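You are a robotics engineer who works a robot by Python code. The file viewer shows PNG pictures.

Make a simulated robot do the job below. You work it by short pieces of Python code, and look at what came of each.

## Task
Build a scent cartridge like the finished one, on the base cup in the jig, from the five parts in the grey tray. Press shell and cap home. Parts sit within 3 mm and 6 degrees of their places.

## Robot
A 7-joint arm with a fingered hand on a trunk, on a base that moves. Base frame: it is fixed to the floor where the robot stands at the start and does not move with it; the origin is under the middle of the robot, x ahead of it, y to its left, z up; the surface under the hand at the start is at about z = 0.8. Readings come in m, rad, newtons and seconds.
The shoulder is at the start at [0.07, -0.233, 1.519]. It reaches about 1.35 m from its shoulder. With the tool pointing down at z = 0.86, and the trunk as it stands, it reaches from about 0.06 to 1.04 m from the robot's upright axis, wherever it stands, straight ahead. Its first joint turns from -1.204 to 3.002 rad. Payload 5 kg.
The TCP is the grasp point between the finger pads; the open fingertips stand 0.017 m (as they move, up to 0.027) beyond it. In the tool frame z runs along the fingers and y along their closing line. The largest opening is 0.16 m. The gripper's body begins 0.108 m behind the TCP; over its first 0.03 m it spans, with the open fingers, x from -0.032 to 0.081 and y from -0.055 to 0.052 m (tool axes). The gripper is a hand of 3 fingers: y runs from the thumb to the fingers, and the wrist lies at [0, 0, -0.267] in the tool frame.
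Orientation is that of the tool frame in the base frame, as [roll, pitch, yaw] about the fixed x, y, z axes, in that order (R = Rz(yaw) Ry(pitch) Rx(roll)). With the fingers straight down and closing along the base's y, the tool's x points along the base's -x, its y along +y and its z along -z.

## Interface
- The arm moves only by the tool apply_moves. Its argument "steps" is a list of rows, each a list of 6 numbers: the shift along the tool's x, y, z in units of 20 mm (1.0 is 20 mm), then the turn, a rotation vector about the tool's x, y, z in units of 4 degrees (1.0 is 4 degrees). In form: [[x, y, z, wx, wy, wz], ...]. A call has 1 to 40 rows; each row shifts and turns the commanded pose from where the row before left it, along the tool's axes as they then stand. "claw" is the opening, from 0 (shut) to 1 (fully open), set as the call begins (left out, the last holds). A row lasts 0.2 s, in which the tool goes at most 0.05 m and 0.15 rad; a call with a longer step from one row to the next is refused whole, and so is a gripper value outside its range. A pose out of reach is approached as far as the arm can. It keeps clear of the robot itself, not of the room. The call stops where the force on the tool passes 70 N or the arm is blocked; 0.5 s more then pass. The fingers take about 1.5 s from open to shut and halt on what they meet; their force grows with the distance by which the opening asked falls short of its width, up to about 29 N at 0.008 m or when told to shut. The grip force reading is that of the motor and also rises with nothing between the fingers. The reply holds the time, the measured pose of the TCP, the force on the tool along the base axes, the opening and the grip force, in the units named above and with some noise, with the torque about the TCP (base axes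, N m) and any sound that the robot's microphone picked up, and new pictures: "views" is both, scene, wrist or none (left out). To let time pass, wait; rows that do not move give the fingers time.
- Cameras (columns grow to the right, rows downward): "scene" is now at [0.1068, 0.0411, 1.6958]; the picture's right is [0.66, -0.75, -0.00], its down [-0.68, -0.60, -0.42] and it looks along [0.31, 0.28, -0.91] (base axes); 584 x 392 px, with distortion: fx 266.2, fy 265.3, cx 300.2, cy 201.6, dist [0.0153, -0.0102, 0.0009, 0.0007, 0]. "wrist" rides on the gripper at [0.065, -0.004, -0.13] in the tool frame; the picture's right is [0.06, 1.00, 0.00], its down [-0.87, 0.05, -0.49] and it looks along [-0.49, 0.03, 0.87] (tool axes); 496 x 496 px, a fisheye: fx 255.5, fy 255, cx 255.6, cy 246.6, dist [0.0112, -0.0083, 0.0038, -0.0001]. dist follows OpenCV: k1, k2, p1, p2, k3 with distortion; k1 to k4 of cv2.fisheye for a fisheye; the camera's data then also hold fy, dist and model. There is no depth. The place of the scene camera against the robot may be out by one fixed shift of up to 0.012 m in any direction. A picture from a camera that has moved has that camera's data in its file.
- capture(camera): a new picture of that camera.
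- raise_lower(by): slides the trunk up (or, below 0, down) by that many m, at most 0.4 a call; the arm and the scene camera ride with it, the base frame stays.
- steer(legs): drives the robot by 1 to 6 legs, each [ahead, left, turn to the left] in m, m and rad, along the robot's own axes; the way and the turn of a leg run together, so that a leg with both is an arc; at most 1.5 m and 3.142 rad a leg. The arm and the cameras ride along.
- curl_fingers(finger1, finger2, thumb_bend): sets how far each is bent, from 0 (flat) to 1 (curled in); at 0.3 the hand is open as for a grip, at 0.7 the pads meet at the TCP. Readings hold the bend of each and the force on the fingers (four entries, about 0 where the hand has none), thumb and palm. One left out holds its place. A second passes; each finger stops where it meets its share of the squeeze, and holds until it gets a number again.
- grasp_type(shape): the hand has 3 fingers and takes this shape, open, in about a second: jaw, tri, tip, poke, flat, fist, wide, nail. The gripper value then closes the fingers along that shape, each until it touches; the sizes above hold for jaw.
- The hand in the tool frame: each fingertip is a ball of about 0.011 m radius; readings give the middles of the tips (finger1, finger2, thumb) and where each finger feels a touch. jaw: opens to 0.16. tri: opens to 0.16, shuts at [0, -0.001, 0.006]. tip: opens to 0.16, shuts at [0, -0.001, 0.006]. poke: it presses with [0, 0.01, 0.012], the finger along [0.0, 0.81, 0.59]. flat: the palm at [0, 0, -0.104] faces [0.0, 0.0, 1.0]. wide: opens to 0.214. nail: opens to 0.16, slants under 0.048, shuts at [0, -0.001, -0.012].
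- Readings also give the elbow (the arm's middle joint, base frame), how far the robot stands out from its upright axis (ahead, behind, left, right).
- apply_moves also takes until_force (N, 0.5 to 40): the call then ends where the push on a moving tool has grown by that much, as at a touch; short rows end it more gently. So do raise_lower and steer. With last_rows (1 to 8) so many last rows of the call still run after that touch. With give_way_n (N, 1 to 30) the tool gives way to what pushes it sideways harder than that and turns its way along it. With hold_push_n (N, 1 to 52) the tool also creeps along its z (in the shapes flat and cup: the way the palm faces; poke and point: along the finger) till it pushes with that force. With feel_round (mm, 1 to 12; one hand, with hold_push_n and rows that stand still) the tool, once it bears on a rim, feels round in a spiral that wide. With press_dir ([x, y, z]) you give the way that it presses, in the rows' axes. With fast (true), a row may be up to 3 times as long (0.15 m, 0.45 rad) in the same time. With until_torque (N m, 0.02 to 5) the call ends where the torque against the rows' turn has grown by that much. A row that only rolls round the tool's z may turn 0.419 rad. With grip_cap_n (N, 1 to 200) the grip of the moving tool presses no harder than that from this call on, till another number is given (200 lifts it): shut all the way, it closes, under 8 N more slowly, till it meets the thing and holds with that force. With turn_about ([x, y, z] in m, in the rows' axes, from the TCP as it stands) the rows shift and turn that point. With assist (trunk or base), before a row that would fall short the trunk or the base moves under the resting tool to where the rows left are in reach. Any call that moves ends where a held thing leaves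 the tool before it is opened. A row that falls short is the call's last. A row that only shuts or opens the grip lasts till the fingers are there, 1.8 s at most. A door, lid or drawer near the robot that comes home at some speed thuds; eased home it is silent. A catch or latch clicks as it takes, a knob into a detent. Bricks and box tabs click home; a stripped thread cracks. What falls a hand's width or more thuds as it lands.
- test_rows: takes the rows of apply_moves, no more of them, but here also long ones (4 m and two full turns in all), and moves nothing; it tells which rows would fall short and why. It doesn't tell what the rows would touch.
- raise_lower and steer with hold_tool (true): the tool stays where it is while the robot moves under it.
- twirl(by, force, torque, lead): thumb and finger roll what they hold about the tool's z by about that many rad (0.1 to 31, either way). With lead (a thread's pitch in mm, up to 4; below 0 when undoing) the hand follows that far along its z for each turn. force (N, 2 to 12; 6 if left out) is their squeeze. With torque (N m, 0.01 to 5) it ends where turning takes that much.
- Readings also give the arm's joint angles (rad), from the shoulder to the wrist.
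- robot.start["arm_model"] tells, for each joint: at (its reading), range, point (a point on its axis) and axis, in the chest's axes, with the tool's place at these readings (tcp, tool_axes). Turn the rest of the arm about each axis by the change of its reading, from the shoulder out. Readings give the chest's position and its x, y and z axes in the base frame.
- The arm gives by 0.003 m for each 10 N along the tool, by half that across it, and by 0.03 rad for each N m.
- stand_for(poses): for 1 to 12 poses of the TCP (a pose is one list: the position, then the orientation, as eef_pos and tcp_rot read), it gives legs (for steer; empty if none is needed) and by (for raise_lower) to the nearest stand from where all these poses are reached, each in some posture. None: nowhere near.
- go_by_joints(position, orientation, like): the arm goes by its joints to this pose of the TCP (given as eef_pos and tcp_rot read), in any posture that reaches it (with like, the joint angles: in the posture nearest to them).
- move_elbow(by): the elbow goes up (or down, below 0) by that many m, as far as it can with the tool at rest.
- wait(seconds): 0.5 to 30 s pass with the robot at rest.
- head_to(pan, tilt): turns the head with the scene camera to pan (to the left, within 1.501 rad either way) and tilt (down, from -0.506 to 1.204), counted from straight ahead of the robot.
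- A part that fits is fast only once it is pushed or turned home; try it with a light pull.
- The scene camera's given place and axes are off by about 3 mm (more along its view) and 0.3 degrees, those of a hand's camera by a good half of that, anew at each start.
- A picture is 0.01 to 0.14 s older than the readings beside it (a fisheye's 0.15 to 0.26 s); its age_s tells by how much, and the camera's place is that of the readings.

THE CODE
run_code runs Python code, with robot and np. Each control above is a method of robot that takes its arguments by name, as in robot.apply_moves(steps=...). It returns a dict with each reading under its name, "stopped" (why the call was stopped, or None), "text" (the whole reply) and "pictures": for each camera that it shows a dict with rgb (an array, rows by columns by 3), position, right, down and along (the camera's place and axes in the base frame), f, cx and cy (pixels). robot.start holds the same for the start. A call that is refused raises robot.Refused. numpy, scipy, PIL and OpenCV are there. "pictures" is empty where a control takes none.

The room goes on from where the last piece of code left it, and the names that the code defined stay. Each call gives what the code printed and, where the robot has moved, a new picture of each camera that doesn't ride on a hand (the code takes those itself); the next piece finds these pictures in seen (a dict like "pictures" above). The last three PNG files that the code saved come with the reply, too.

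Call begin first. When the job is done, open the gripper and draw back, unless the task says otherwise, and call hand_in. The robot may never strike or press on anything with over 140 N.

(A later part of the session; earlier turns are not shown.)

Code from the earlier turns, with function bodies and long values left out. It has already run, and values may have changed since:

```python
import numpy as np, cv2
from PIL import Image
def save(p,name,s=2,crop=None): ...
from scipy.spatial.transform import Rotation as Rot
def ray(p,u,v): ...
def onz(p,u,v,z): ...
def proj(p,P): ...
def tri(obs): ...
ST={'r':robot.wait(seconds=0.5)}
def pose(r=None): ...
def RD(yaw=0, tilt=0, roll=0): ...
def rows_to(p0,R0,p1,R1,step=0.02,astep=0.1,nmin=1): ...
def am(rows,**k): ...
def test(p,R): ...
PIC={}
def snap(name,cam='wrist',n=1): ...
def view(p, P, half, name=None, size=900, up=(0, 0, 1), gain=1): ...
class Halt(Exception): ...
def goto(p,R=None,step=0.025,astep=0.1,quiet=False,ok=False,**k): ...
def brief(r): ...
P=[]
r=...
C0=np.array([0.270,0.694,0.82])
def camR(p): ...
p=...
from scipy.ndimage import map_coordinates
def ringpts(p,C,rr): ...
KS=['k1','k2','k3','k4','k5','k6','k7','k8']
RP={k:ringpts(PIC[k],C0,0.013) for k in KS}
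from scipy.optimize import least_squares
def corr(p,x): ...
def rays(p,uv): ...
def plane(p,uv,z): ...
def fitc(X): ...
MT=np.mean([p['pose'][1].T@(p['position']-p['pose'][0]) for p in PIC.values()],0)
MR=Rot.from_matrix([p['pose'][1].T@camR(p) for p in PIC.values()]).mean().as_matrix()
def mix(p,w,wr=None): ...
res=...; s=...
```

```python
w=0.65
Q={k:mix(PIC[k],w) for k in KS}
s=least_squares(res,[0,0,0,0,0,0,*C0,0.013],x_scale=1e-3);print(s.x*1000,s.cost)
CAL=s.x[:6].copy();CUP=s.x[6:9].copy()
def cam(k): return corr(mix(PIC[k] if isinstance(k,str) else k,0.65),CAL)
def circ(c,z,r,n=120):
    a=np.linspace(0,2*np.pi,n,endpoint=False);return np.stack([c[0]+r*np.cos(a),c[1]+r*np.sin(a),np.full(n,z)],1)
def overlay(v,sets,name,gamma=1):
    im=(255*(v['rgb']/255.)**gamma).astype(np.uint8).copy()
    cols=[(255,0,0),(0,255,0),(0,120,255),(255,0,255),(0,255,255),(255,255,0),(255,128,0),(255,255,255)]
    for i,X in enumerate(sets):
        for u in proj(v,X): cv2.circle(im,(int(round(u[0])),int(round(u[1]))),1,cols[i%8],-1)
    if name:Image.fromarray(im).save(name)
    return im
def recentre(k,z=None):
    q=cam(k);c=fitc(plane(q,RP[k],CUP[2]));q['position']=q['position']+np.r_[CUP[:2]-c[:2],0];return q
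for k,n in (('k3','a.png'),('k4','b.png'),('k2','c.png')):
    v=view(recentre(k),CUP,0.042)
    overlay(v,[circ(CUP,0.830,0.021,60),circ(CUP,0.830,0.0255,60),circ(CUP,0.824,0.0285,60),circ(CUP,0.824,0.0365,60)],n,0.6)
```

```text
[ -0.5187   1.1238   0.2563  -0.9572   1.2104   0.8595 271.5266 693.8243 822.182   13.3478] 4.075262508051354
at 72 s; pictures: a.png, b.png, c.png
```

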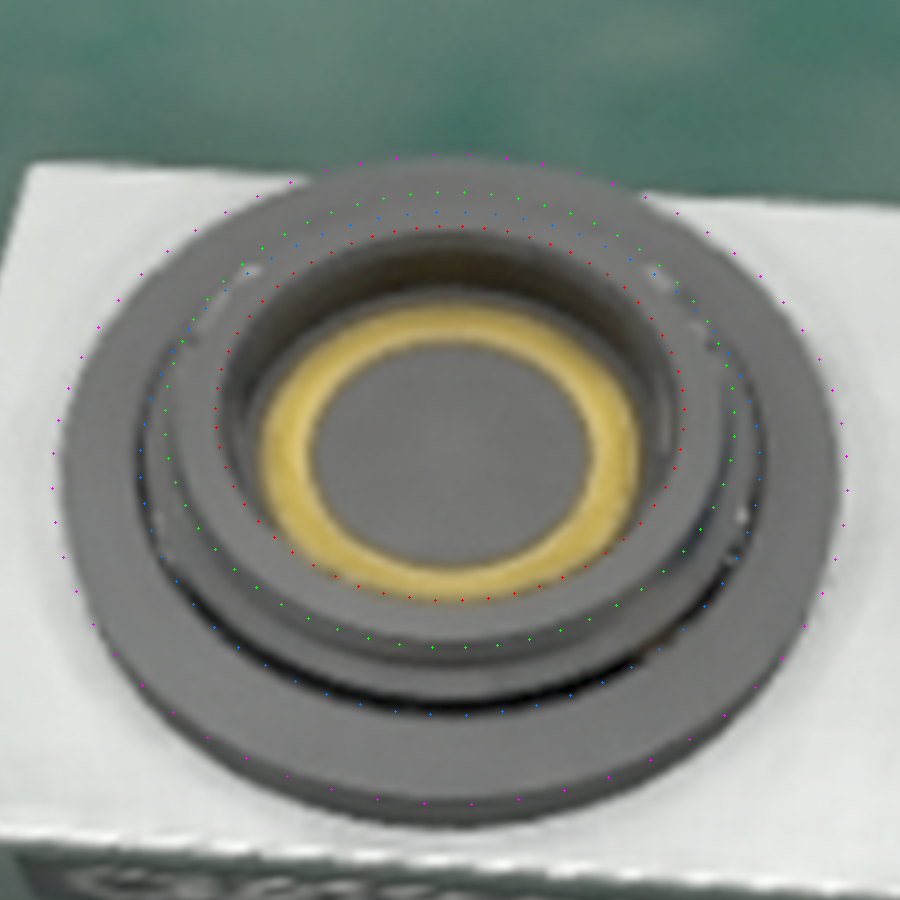

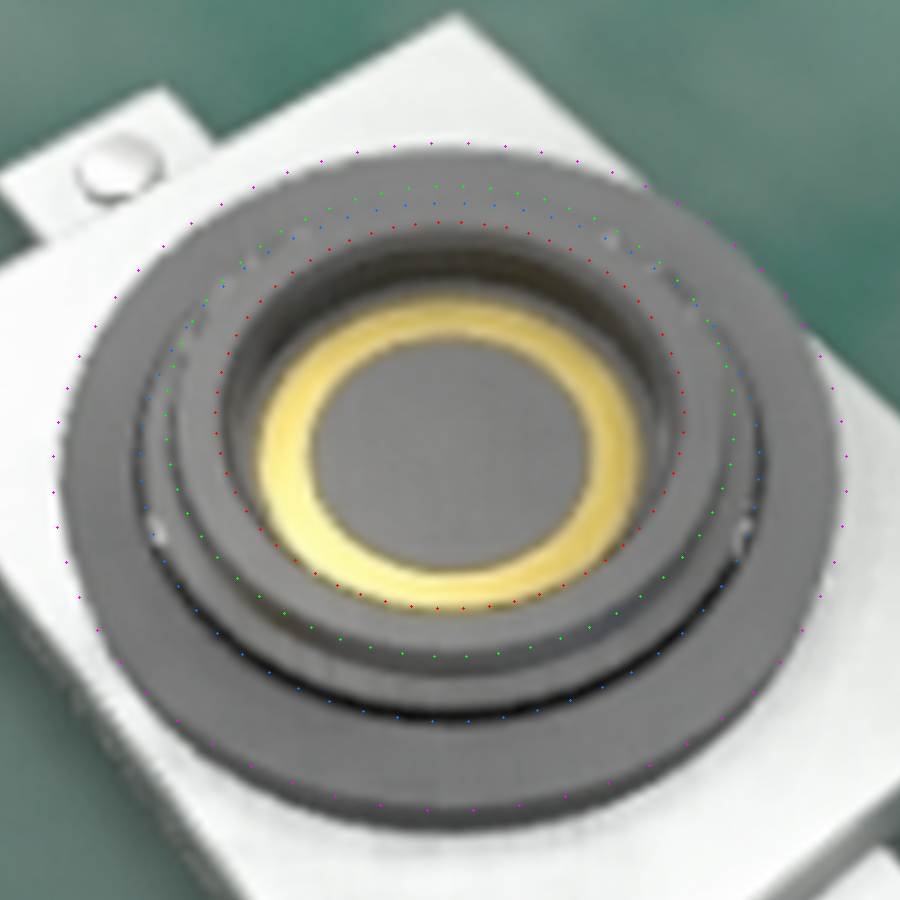

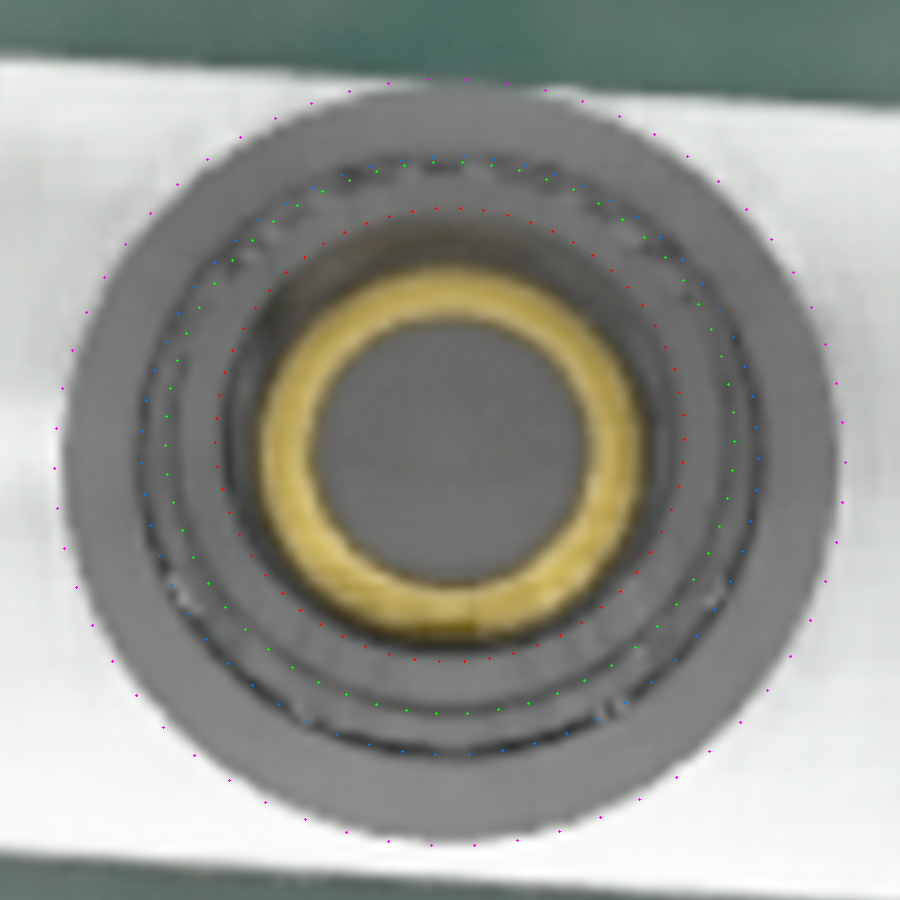

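```python
goto((0.28,0.68,0.98),RD(-30,0))
goto((0.30,0.42,0.98),RD(0,0))
goto((0.38,0.22,0.96),RD(10,0))
FIN=np.array([0.48,0.26,0.85])
p=snap('f1',n=3);view(cam('f1'),FIN,0.07,'a.png')
print(test((0.42,0.225,0.94),RD(25,45)))
goto((0.42,0.225,0.94),RD(25,45))
p=snap('f2',n=3);view(cam('f2'),FIN,0.07,'b.png');save(p,'c.png');print(ST['r']['joint angles'])
```

```text
t 74.0 p [0.28   0.6796 0.9797] rot [-179.9   -0.2  150. ] F [-0.3, -1.1, 1.1] T [0.02, 0.04, -0.01] w 0.1599 ff 0.1 elb [0.3  0.27 1.46] stop None []
t 77.3 p [0.3013 0.4176 0.9795] rot [179.8   0.1 180. ] F [-0.1, 0.7, -0.2] T [-0.02, 0.0, -0.01] w 0.1599 ff 0.0 elb [0.21 0.04 1.51] stop None []
t 79.7 p [0.3794 0.2208 0.9604] rot [ 180.    -0.2 -170.1] F [0.3, -0.9, 0.4] T [-0.04, 0.0, -0.02] w 0.1599 ff 0.1 elb [ 0.13 -0.05  1.53] stop None []
every row is in reach
fingertips at the last pose, as now bent (base frame): [[0.376, 0.305, 0.927], [0.395, 0.314, 0.948], [0.462, 0.144, 0.939]]
t 82.6 p [0.4182 0.2257 0.9415] rot [-179.6   44.9 -154.8] F [0.8, 0.0, 0.5] T [0.01, -0.01, 0.0] w 0.1599 ff 0.1 elb [-0.06 -0.16  1.42] stop None []
[1.391, 0.646, -2.117, 1.962, -0.15, -0.41, -0.138]
at 83 s; pictures: scene, a.png, b.png, c.png
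```

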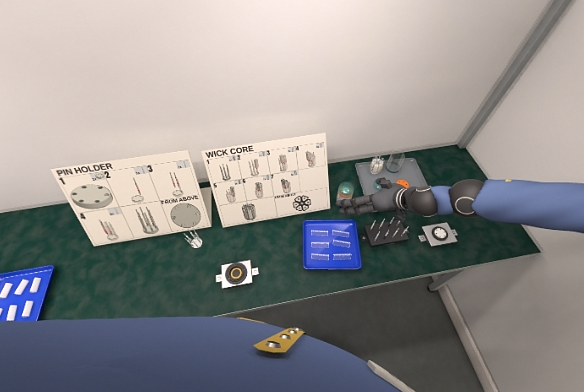

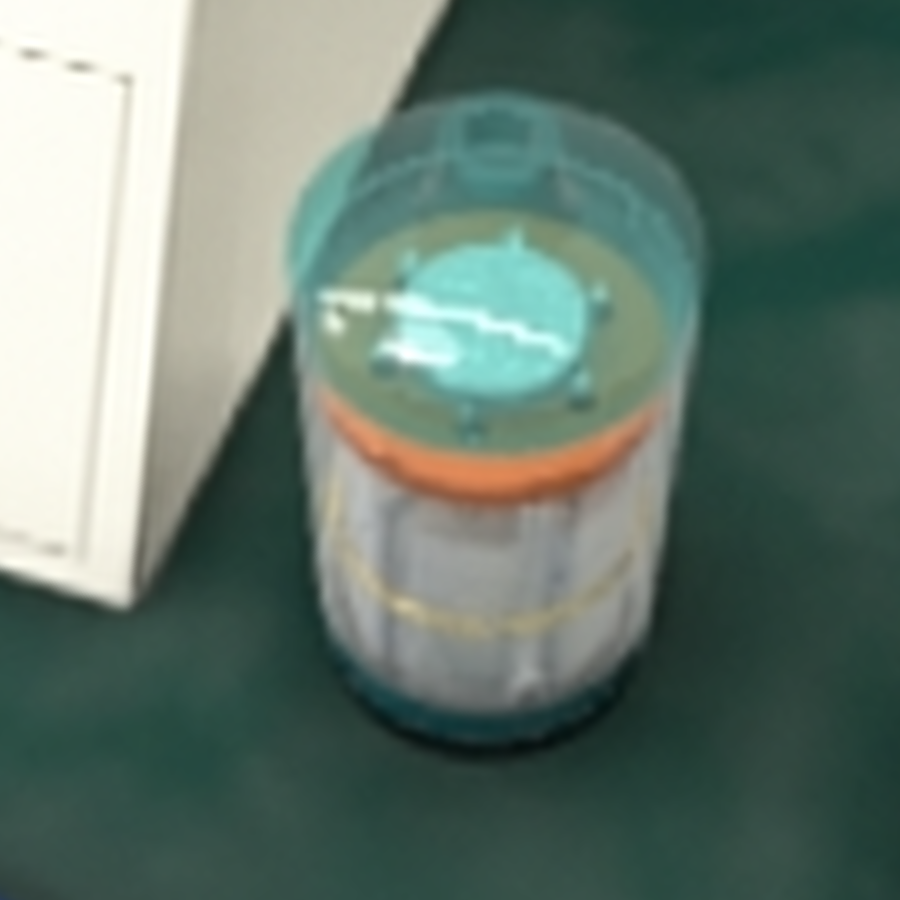

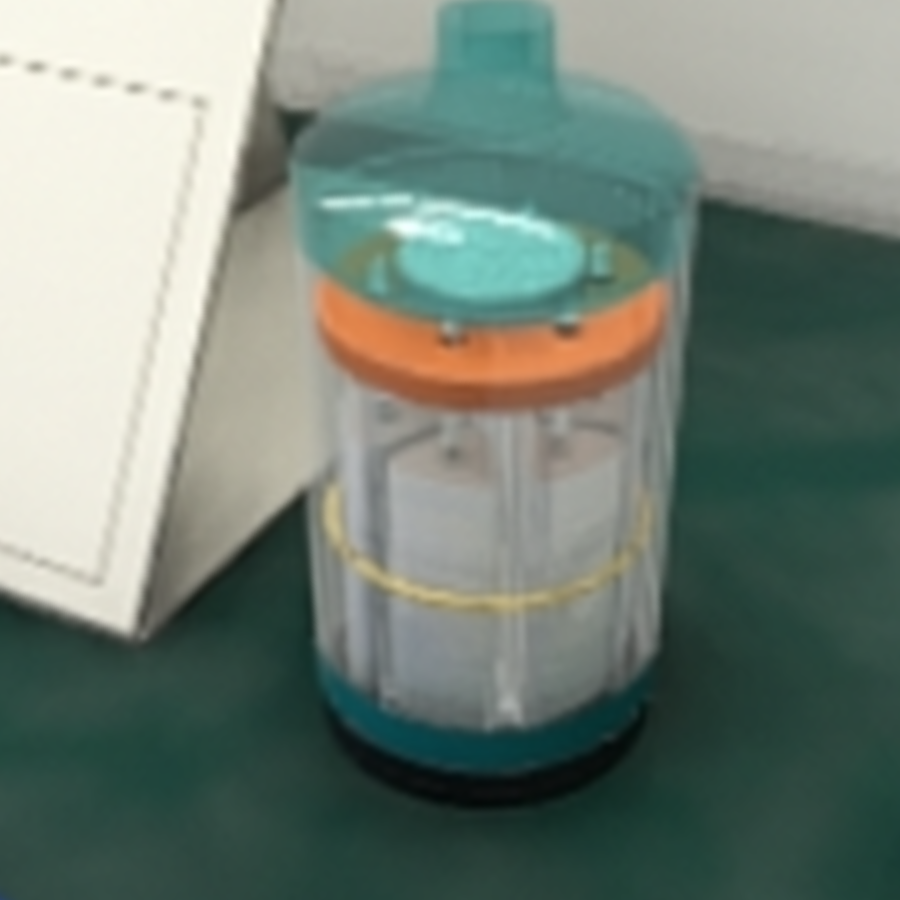

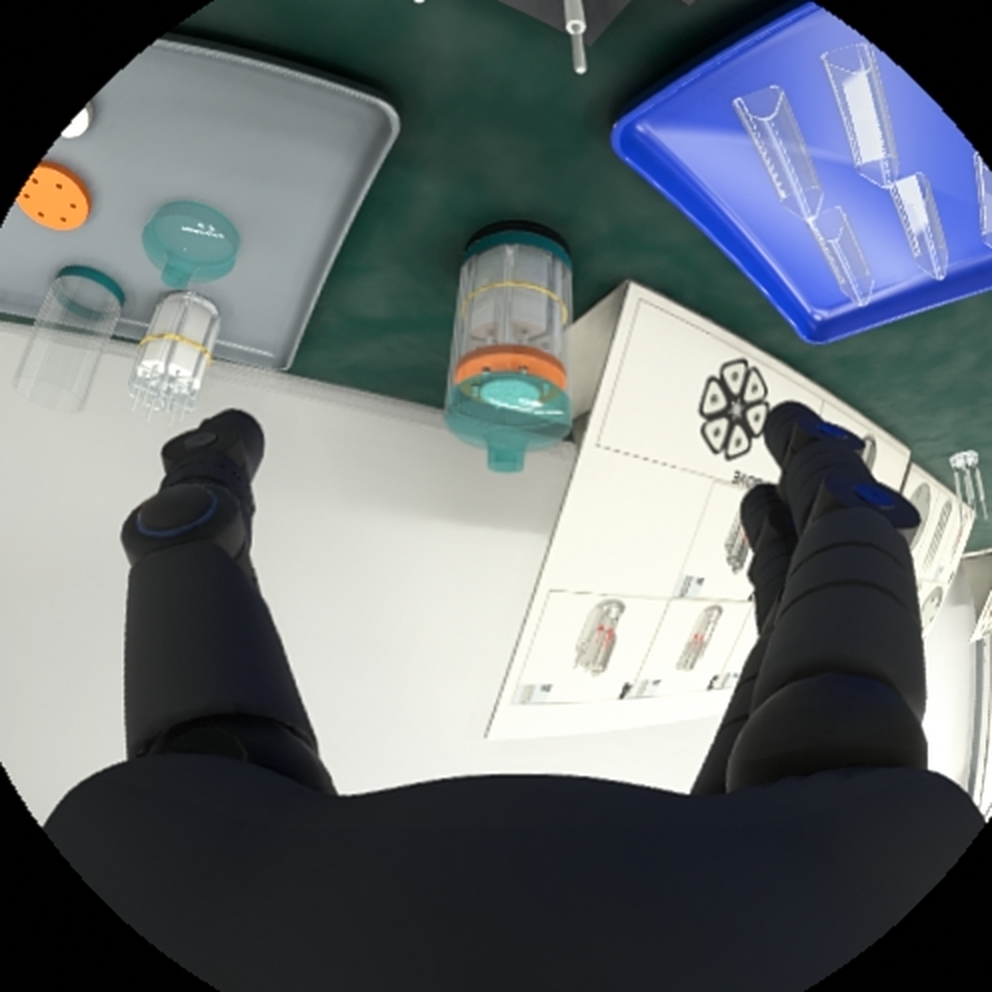

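```python
CORE=np.array([0.59,0.075,0.835]);SH=np.array([0.60,-0.015,0.84]);CAP=np.array([0.524,0.082,0.81]);OR=np.array([0.507,-0.01,0.805]);PAD=np.array([0.446,0.013,0.805])
goto((0.42,0.15,0.97),RD(0,30))
r=goto((0.54,0.05,0.94),RD(0,35));print(r['joint angles'])
p=snap('g1',n=3);save(p,'a.png');view(cam('g1'),CORE,0.055,'b.png');view(cam('g1'),SH,0.065,'c.png')
```

```text
t 84.9 p [0.4212 0.1485 0.9721] rot [-180.    30.1  180. ] F [0.5, 0.3, -0.2] T [0.01, 0.04, 0.02] w 0.1599 ff 0.1 elb [-0.01 -0.15  1.48] stop None []
t 86.8 p [0.5412 0.0526 0.9387] rot [-179.8   34.5 -179.6] F [-0.4, -0.4, 0.2] T [0.0, -0.01, 0.0] w 0.1599 ff 0.0 elb [ 0.01 -0.13  1.45] stop None []
[1.463, 0.527, -2.035, 1.621, -0.487, -0.372, 0.332]
at 87 s; pictures: scene, a.png, b.png, c.png
```

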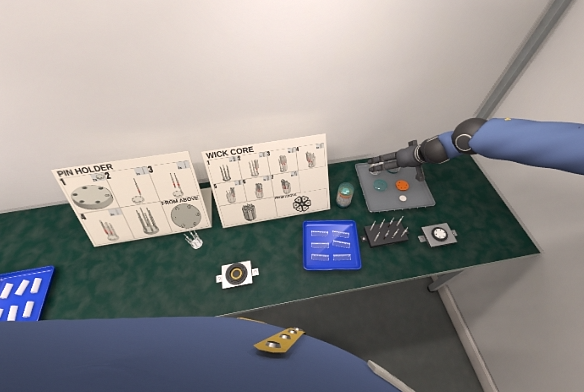

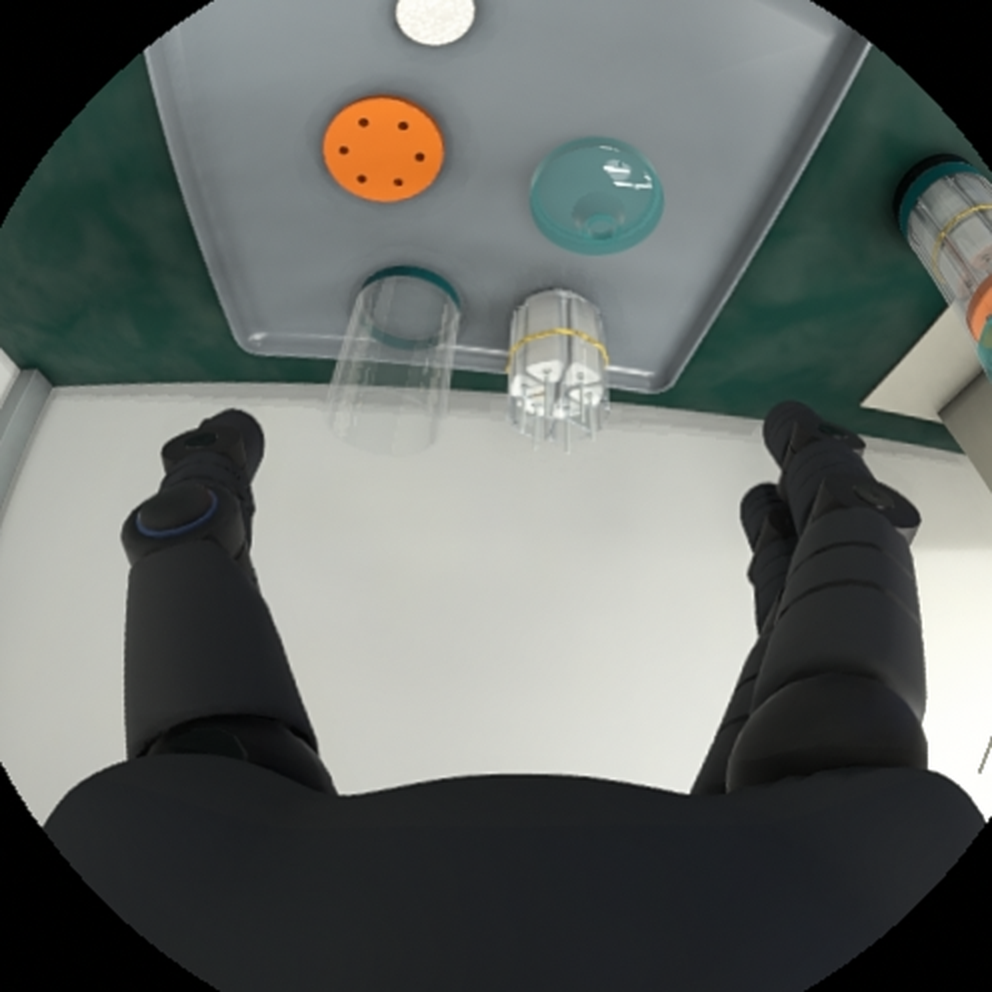

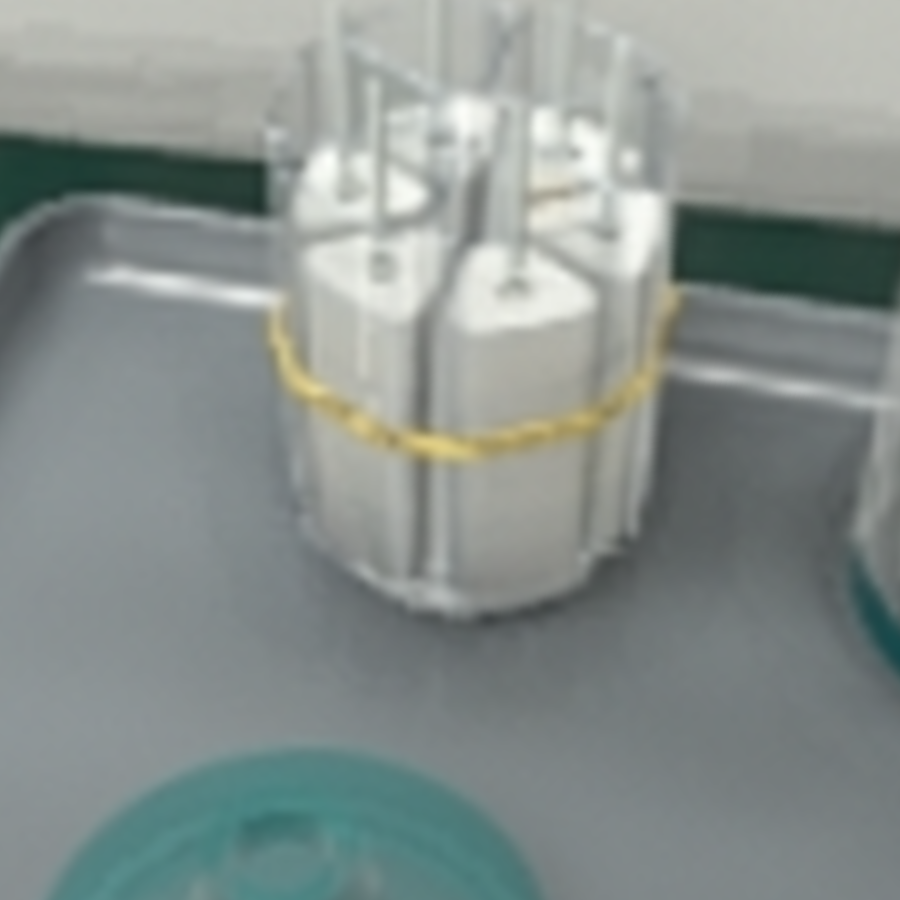

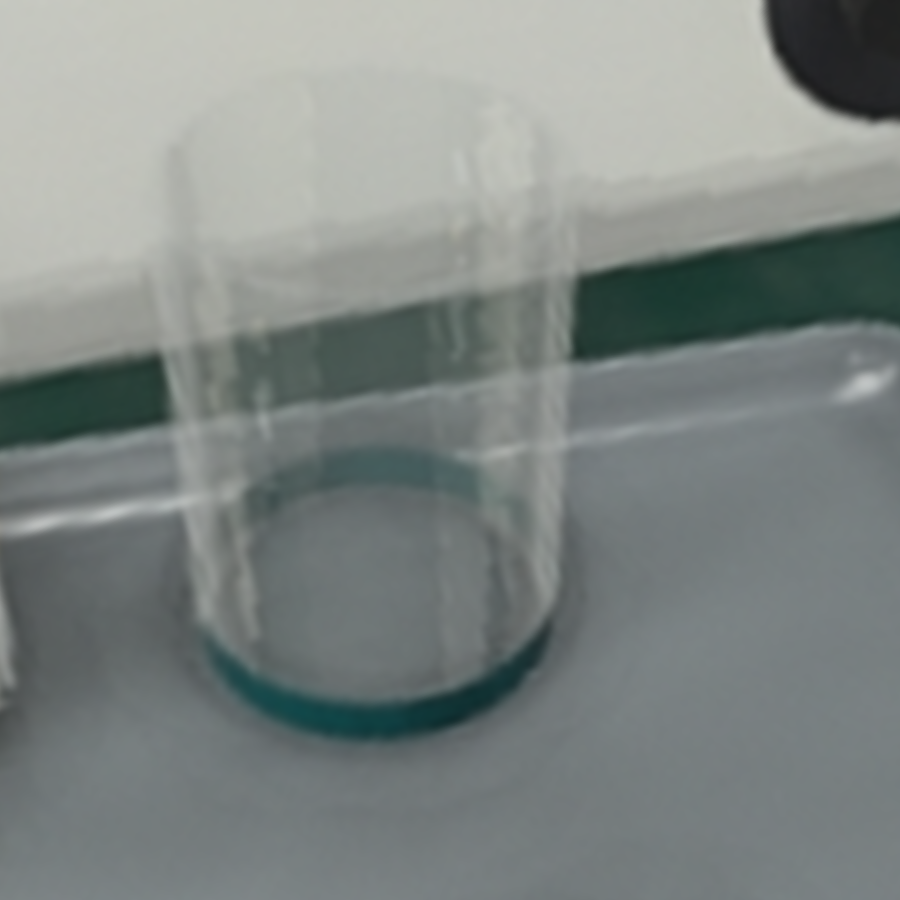

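```python
r=goto((0.59,0.06,0.92),RD(0,50));p=snap('g2',n=3);view(cam('g2'),CORE+[0,0,0.005],0.055,'a.png')
r=goto((0.615,0.05,0.92),RD(0,0));print(r['joint angles'])
p=snap('g3',n=3);save(p,'b.png');view(cam('g3'),CORE+[0.005,0,0.02],0.045,'c.png')
```

```text
t 88.4 p [0.5873 0.0588 0.9195] rot [179.9  50.  179.7] F [-0.7, -0.7, -0.3] T [0.0, -0.04, -0.02] w 0.1599 ff 0.0 elb [-0.   -0.13  1.39] stop None []
t 91.6 p [0.6159 0.0497 0.9201] rot [-179.9   -0.2 -179.7] F [0.1, 0.6, -0.1] T [-0.03, 0.0, 0.01] w 0.1599 ff 0.1 elb [0.22 0.05 1.45] stop None []
[1.475, 0.031, -2.07, 0.833, -1.124, 0.248, 0.278]
at 92 s; pictures: scene, a.png, b.png, c.png
```

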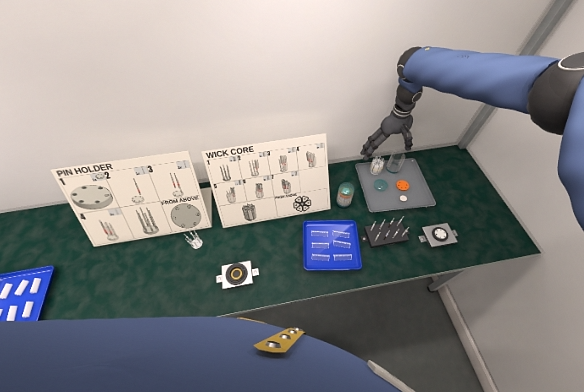

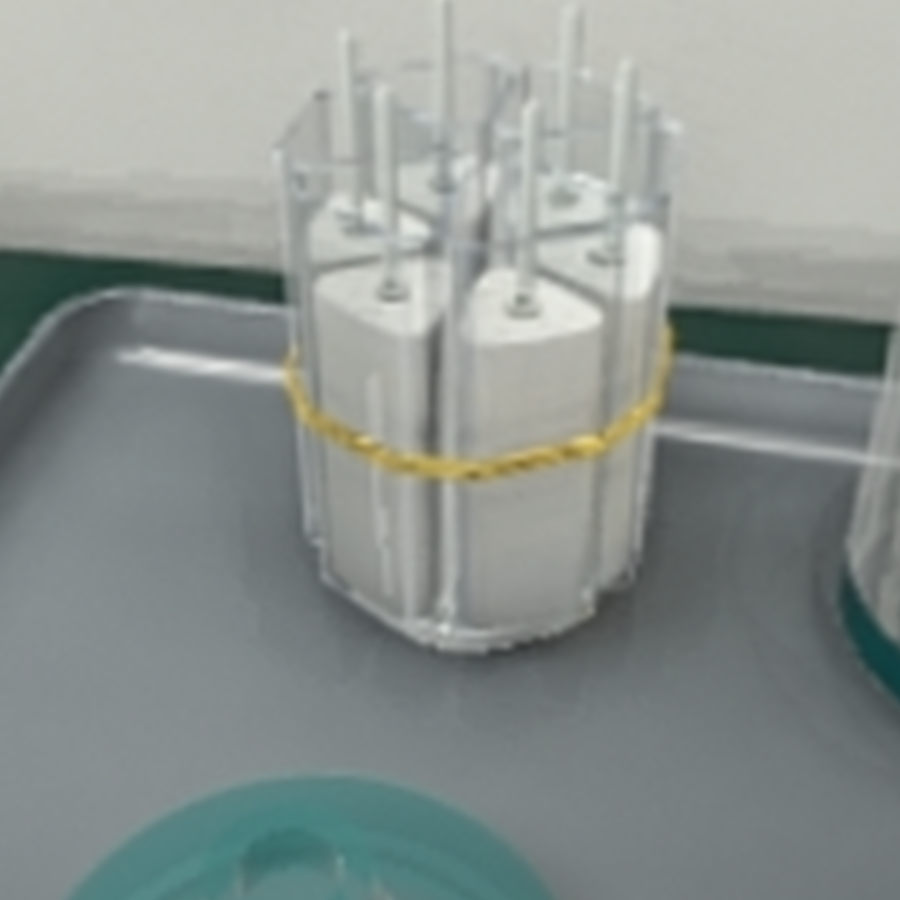

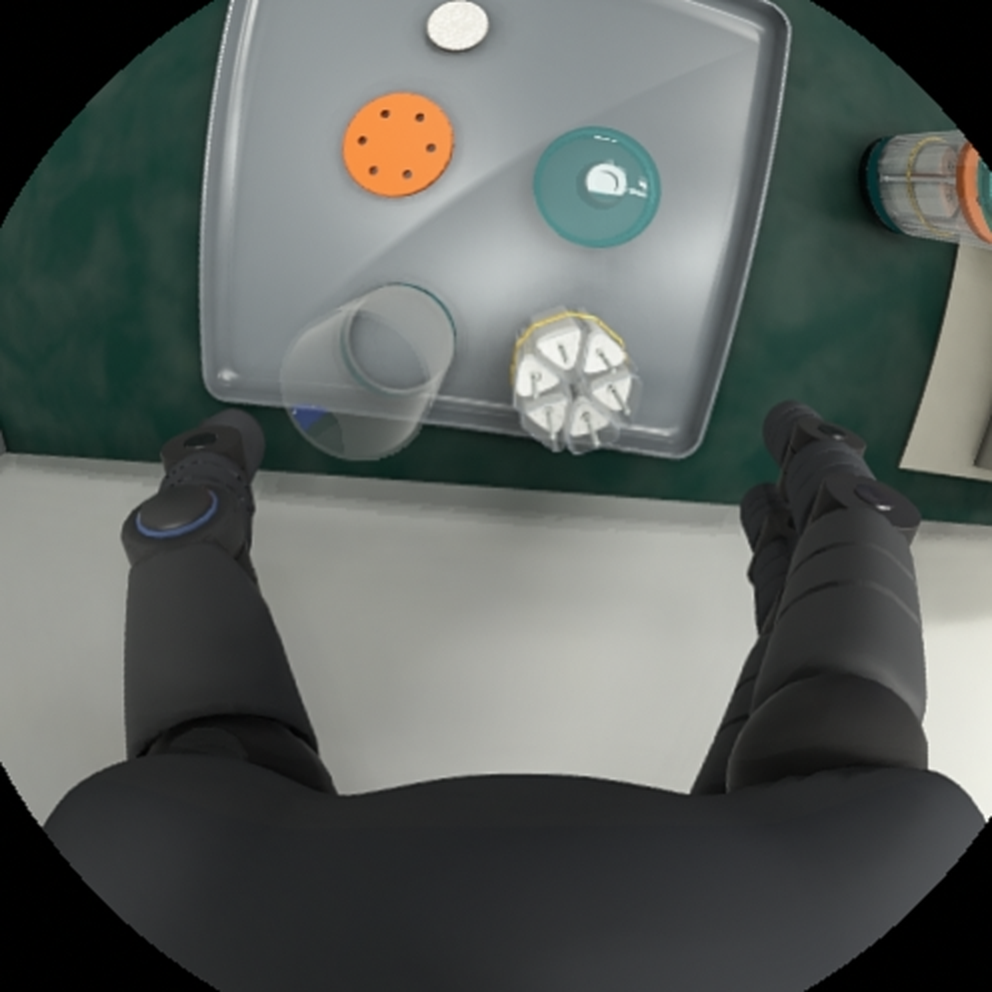

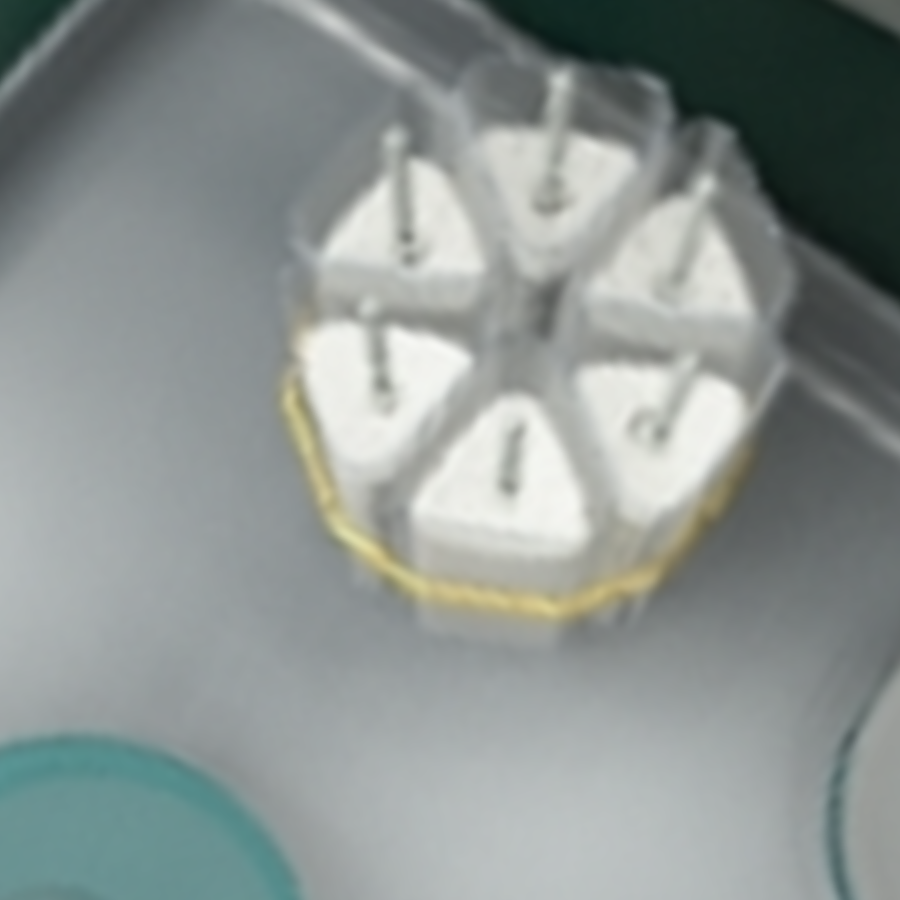

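```python
v2=view(cam('g2'),CORE+[0,0,0.005],0.055);v3=view(cam('g3'),CORE+[0.005,0,0.02],0.045)
tips2=[(346,33),(383,86),(531,102),(625,62),(571,6),(443,-3)];roots2=[(357,222),(393,293),(522,308),(607,255),(565,195),(445,182)]
tips3=[(394,135),(368,303),(520,398),(690,358),(708,181),(560,77)];roots3=[(408,253),(385,398),(510,493),(652,432),(670,292),(551,200)]
def hexfit(X):
    c=X.mean(0);d=X[:,:2]-c[:2];a=np.degrees(np.angle(np.exp(6j*np.arctan2(d[:,1],d[:,0])).mean())/6)
    return c,np.hypot(*d.T).mean(),a
for A,B in ((tips2,tips3),(roots2,roots3)):
    X=np.array([tri([(v2,*a),(v3,*b)])[0] for a,b in zip(A,B)]);print(X*1000,hexfit(X))
# orange holes
def darkblobs(v,thr=0.75):
    im=v['rgb'].astype(float);org=(im[...,0]-im[...,2])>90
    from scipy import ndimage as ni
    lab,n=ni.label(org);big=lab==(np.argmax(np.bincount(lab.ravel())[1:])+1);full=ni.binary_fill_holes(big)
    inner=ni.binary_erosion(full,iterations=12);Rr=im[...,0];m0=np.median(Rr[inner])
    lab,n=ni.label(inner&(Rr<m0*thr));out=[]
    for i in range(1,n+1):
        m=lab==i
        if m.sum()>30:
            y,x=ni.center_of_mass((m0-Rr)*m);out.append((x,y,m.sum()))
    return out,full
OB={}
for k in ('g1','g3','t3','t2','f2','j1'):
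    v=view(cam(k),OR,0.04,size=500);b,full=darkblobs(v,0.8);OB[k]=(v,b);print(k,len(b))
for z in (0.804,0.806,0.808,0.81):
    print(z,[np.r_[h[0][:2]*1000,h[1]*1000,h[2]].round(1) for h in [hexfit(np.array([onz(v,x,y,z) for x,y,_ in b])) for k,(v,b) in OB.items() if len(b)==6]])
ims=[view(cam(k),OR,0.04,size=450)['rgb'] for k in ('g1','g3','f2','j2')]
Image.fromarray(np.vstack([np.hstack(ims[:2]),np.hstack(ims[2:])])).save('a.png')
ims=[view(cam(k),CAP+[0,0,.005],0.045,size=450)['rgb'] for k in ('g1','g3','f2','j2')]
Image.fromarray(np.vstack([np.hstack(ims[:2]),np.hstack(ims[2:])])).save('b.png')
ims=[view(cam(k),PAD,0.025,size=450)['rgb'] for k in ('t3','g3','f1','j2')]
Image.fromarray(np.vstack([np.hstack(ims[:2]),np.hstack(ims[2:])])).save('c.png')
```

```text
[[609.8717  90.3513 884.1735]
 [595.5211  83.3993 884.5491]
 [595.9128  67.6747 883.5681]
 [607.0176  57.823  883.7802]
 [621.6589  65.0753 884.0775]
 [622.8292  81.0516 883.9411]] (array([0.6088, 0.0742, 0.884 ]), np.float64(0.015773450857974155), np.float64(25.469526406524782))
[[608.4499  89.1081 860.1081]
 [595.0183  82.5446 858.7233]
 [593.8101  67.0765 858.7664]
 [606.6108  58.4179 859.0911]
 [619.6205  64.6062 859.8155]
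 [621.3436  80.1433 859.5711]] (array([0.6075, 0.0736, 0.8593]), np.float64(0.015278620032481274), np.float64(25.288189046998554))
g1 6
g3 6
t3 6
t2 6
f2 7
j1 6
0.804 [array([514.4,  -9.8,  16.6,  21.5]), array([510. ,  -9.7,  16.5,  21.5]), array([512.4, -11.7,  16.5,  21.5]), array([511.7, -10.9,  16.5,  21.2]), array([514.3,  -9.6,  16.7,  21.2])]
0.806 [array([513.5,  -9.2,  16.5,  21.5]), array([510.4,  -9.2,  16.4,  21.5]), array([511.8, -10.8,  16.4,  21.5]), array([511.1, -10. ,  16.4,  21.2]), array([512.4,  -9.9,  16.5,  21.2])]
0.808 [array([512.5,  -8.7,  16.3,  21.5]), array([510.7,  -8.8,  16.2,  21.5]), array([511.2,  -9.9,  16.3,  21.5]), array([510.5,  -9. ,  16.2,  21.2]), array([510.4, -10.1,  16.4,  21.2])]
0.81 [array([511.5,  -8.1,  16.2,  21.5]), array([511.1,  -8.3,  16.1,  21.5]), array([510.6,  -8.9,  16.1,  21.5]), array([509.9,  -8.1,  16.1,  21.2]), array([508.5, -10.4,  16.3,  21.2])]
at 92 s; pictures: a.png, b.png, c.png
```

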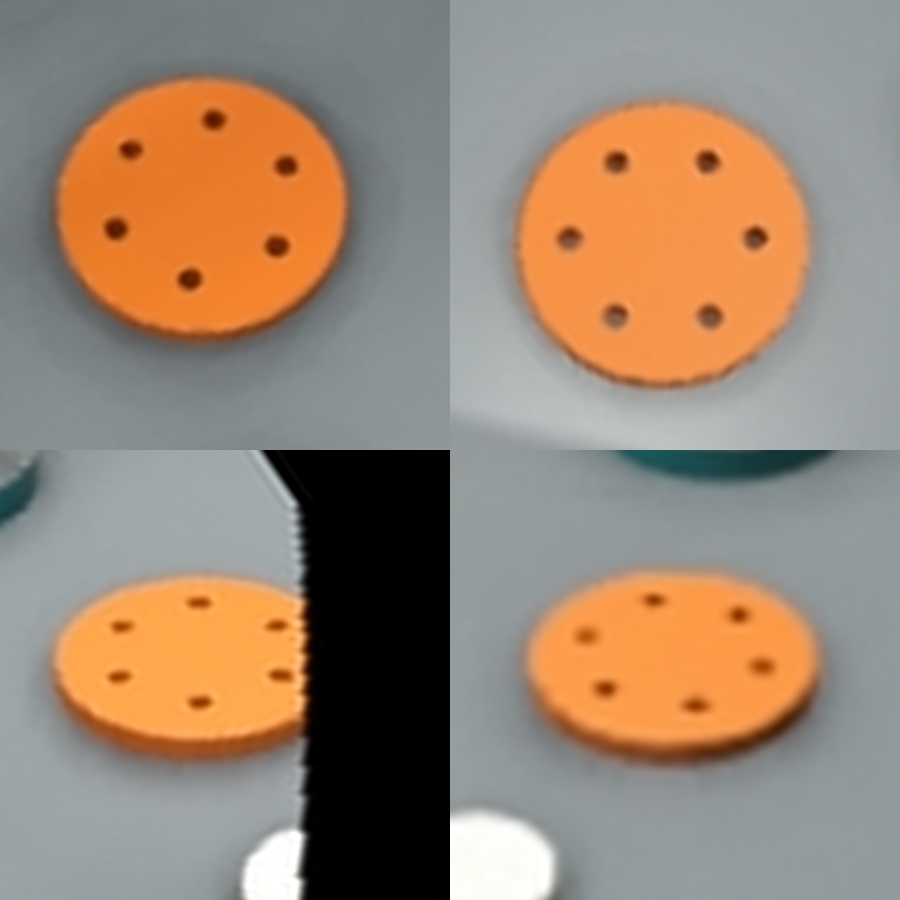

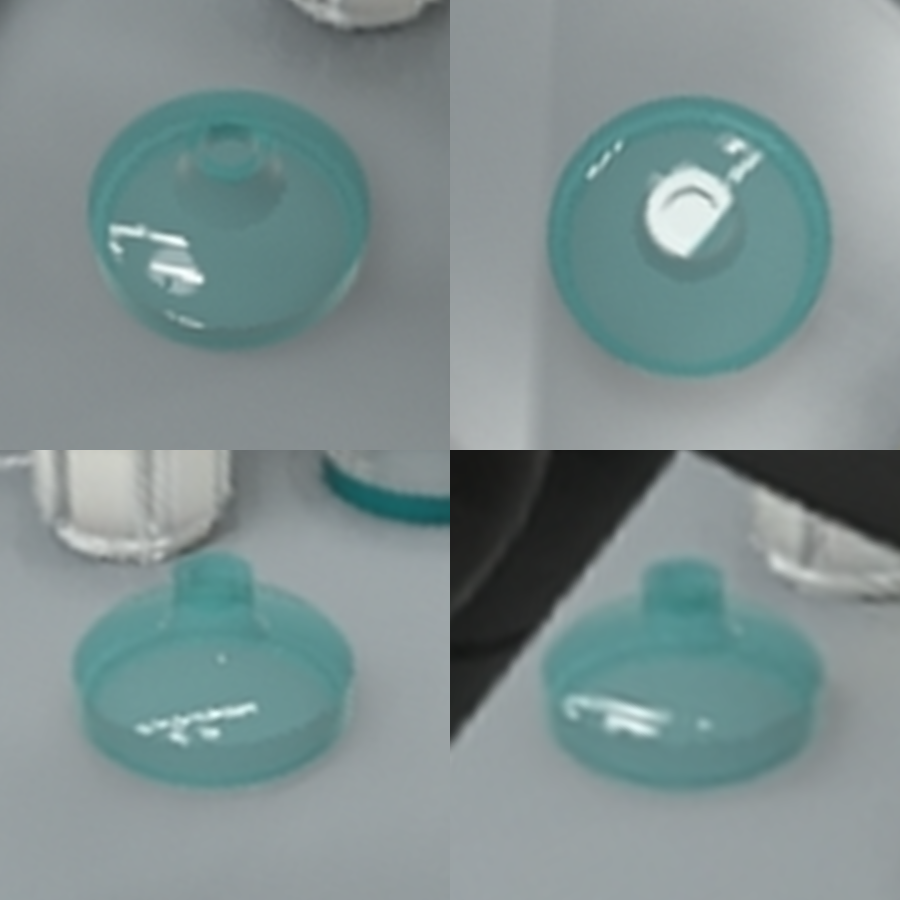

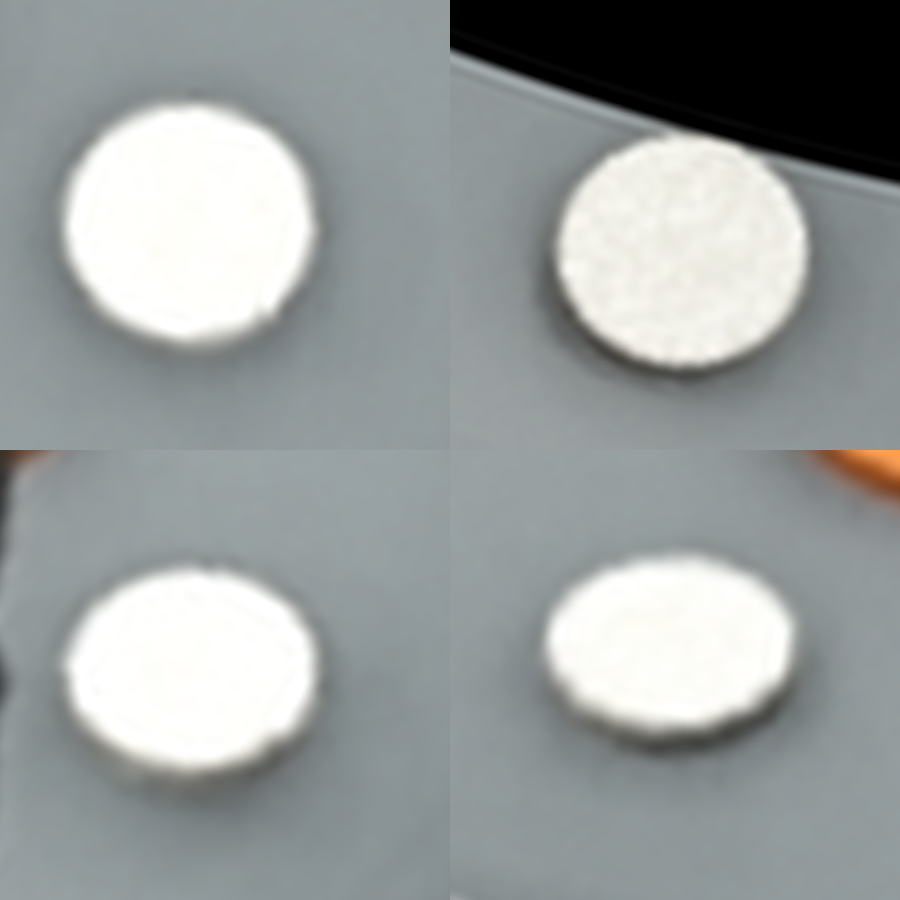

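```python
from scipy import ndimage as ni
# collect hole observations (raw pixels)
def to_raw(k,v,uv):
    q=cam(k);return np.array([proj(q,v['position']+ray(v,x,y)*0.2)[0] for x,y in uv])
HO={}
for k in ('g1','g3','t1','t3','t2','j1','j0','j2','f1'):
    v=view(cam(k),(0.511,-0.009,0.808),0.04,size=500);b,full=darkblobs(v,0.85)
    if len(b)==6:HO[k]=to_raw(k,v,[(x,y) for x,y,_ in b])
print(list(HO))
HW={}
for k in ('j0','j1','j2'):
    v=view(cam(k),(0.27,-0.045,0.824),0.03,size=500);g=v['rgb'].astype(float).mean(2)
    lab,n=ni.label(g>200);m=lab==lab[250,250];full=ni.binary_fill_holes(ni.binary_closing(m,iterations=6));lab,n=ni.label(full&(g<170))
    b=[ni.center_of_mass((200-g)*(lab==i))[::-1] for i in range(1,n+1) if (lab==i).sum()>100];print(k,len(b))
    if len(b)==6:HW[k]=to_raw(k,v,b)
def hexpts(c,z,r,a): 
    t=np.radians(a+60*np.arange(6));return np.stack([c[0]+r*np.cos(t),c[1]+r*np.sin(t),np.full(6,z)],1)
def near(A,B):
    D=A[:,None]-B[None];return D[np.arange(len(A)),np.argmin((D**2).sum(2),1)].ravel()
CT={'g2':to_raw('g2',v2,tips2[:5]),'g3':to_raw('g3',v3,[tips3[i] for i in (0,1,3,4,5)])};CR={'g2':to_raw('g2',v2,roots2),'g3':to_raw('g3',v3,roots3)}
VK=sorted(set(KS)|set(HO)|set(HW)|set(CT));QM={k:mix(PIC[k],0.65) for k in VK}
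def res(x):
    o=[x[:3]/0.0015,x[3:6]/np.radians(0.2)]
    for i,k in enumerate(VK):
        e=x[24+6*i:30+6*i];q=corr(QM[k],x[:6]+e);o+=[e[:3]/0.0005,e[3:]/np.radians(0.06)]
        if k in RP:
            X=plane(q,RP[k],x[8]);o.append((np.hypot(X[:,0]-x[6],X[:,1]-x[7])-x[9])*1000/0.25)
        if k in HO:o.append(near(HO[k],proj(q,hexpts(x[10:12],x[12],x[13],x[14]*1000)))/0.2)
        if k in HW:o.append(near(HW[k],proj(q,hexpts(x[15:17],x[17],x[13],x[18]*1000)))/0.3)
        if k in CT:
            o.append(near(CT[k],proj(q,hexpts(x[19:21],x[21],x[13],x[23]*1000)))/0.5);o.append(near(CR[k],proj(q,hexpts(x[19:21],x[22],x[13],x[23]*1000)))/0.5)
    return np.concatenate(o)
x0=np.r_[CAL,CUP,0.0133,0.511,-0.009,0.809,0.016,0.0215,0.27,-0.045,0.824,0.029,0.609,0.074,0.883,0.858,0.0254,np.zeros(6*len(VK))]
s=least_squares(res,x0,x_scale=1e-3,loss='soft_l1');x=s.x*1000
print('cal',x[:6],'cup',x[6:10],'disc',x[10:15],'white',x[15:19],'core',x[19:24],s.cost,len(s.fun))
print(dict(zip(VK,x[24:].reshape(-1,6)[:,:3].round(1).tolist())))
```

```text
['g1', 'g3', 't1', 't3', 't2']
j0 4
j1 1
j2 6
cal [-0.6679  1.5131 -0.2162 -2.162   2.2905 -0.2696] cup [271.5246 693.7779 823.4686  13.2983] disc [511.2915  -8.5212 810.1861  16.1345  21.5402] white [270.3066 -46.0192 817.7027  29.0544] core [608.5537  74.3643 884.5005 858.6534  25.2615] 78.24913753925188 680
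{'g1': [-0.2, -0.4, -0.2], 'g2': [0.5, -0.1, -0.3], 'g3': [-0.1, -0.1, -0.2], 'j2': [0.0, -0.0, -0.0], 'k1': [0.3, -0.2, -0.4], 'k2': [-0.4, -0.0, -0.1], 'k3': [-0.2, 0.2, 0.4], 'k4': [0.5, 0.0, 0.4], 'k5': [-0.6, 0.2, -0.3], 'k6': [0.3, -0.5, -0.0], 'k7': [0.0, -0.2, 0.6], 'k8': [-0.1, 0.3, 0.1], 't1': [-0.2, 1.4, 0.0], 't2': [-0.2, 0.4, 0.0], 't3': [0.3, -0.1, 0.1]}
at 92 s; pictures: none, as the robot has not moved
```

```python
va=view(cam('f1'),FIN,0.07);vb=view(cam('f2'),FIN,0.07)
padc=tri([(va,495,318),(vb,492,258)]);print(padc, tri([(va,497,130),(vb,496,10)]))
CAL=s.x[:6].copy();CUP=s.x[6:9].copy();DISC=s.x[10:13].copy();DISC_A=21.5;CORE=s.x[19:21].copy();CORE_A=25.3
def axisview(q,c,z0,z1,half,name=None,ppm=7000):
    # picture mapped on the vertical plane through the axis, with z scale
    a=np.r_[c[:2]-q['position'][:2],0];a/=np.linalg.norm(a);rt=np.cross(a,[0,0,1])
    gx=np.arange(-half,half,1/ppm);gz=np.arange(z1,z0,-1/ppm)
    X=np.r_[c[:2],0]+gx[None,:,None]*rt+gz[:,None,None]*np.array([0,0,1])
    uv=proj(q,X.reshape(-1,3)).reshape(len(gz),len(gx),2).astype(np.float32)
    return cv2.remap(q['rgb'],uv[...,0],uv[...,1],cv2.INTER_LANCZOS4)
F=padc[0]
for k,n in (('f2','a.png'),('f1','b.png')):
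    v=view(cam(k),(F[0],F[1],0.862),0.075,size=1000)
    overlay(v,[circ(F,0.801,0.028,60),circ(F,0.807,0.028,60),circ(F,0.814,0.028,60),circ(F,0.883,0.024,60),circ(F,0.888,0.014,40),circ(F,0.90,0.028,60),circ(F,0.925,0.007,30)],n)
v=view(cam('g1'),(0.607,-0.008,0.85),0.07,size=1000);v3s=view(cam('g3'),(0.607,-0.008,0.85),0.07,size=1000)
S=np.array([0.607,-0.008])
Image.fromarray(np.hstack([overlay(q,[circ(S,0.804,0.028,60),circ(S,0.81,0.028,60),circ(S,0.895,0.028,60)],None)[:,150:850] for q in (v,v3s)])).save('c.png')
```

```text
(array([0.4801, 0.2533, 0.8847]), [array([ 0.2, -0.1]), array([-0.2,  0. ])]) (array([0.4815, 0.2541, 0.9199]), [array([ 1. , -0.3]), array([-1. ,  0.2])])
at 92 s; pictures: a.png, b.png, c.png
```

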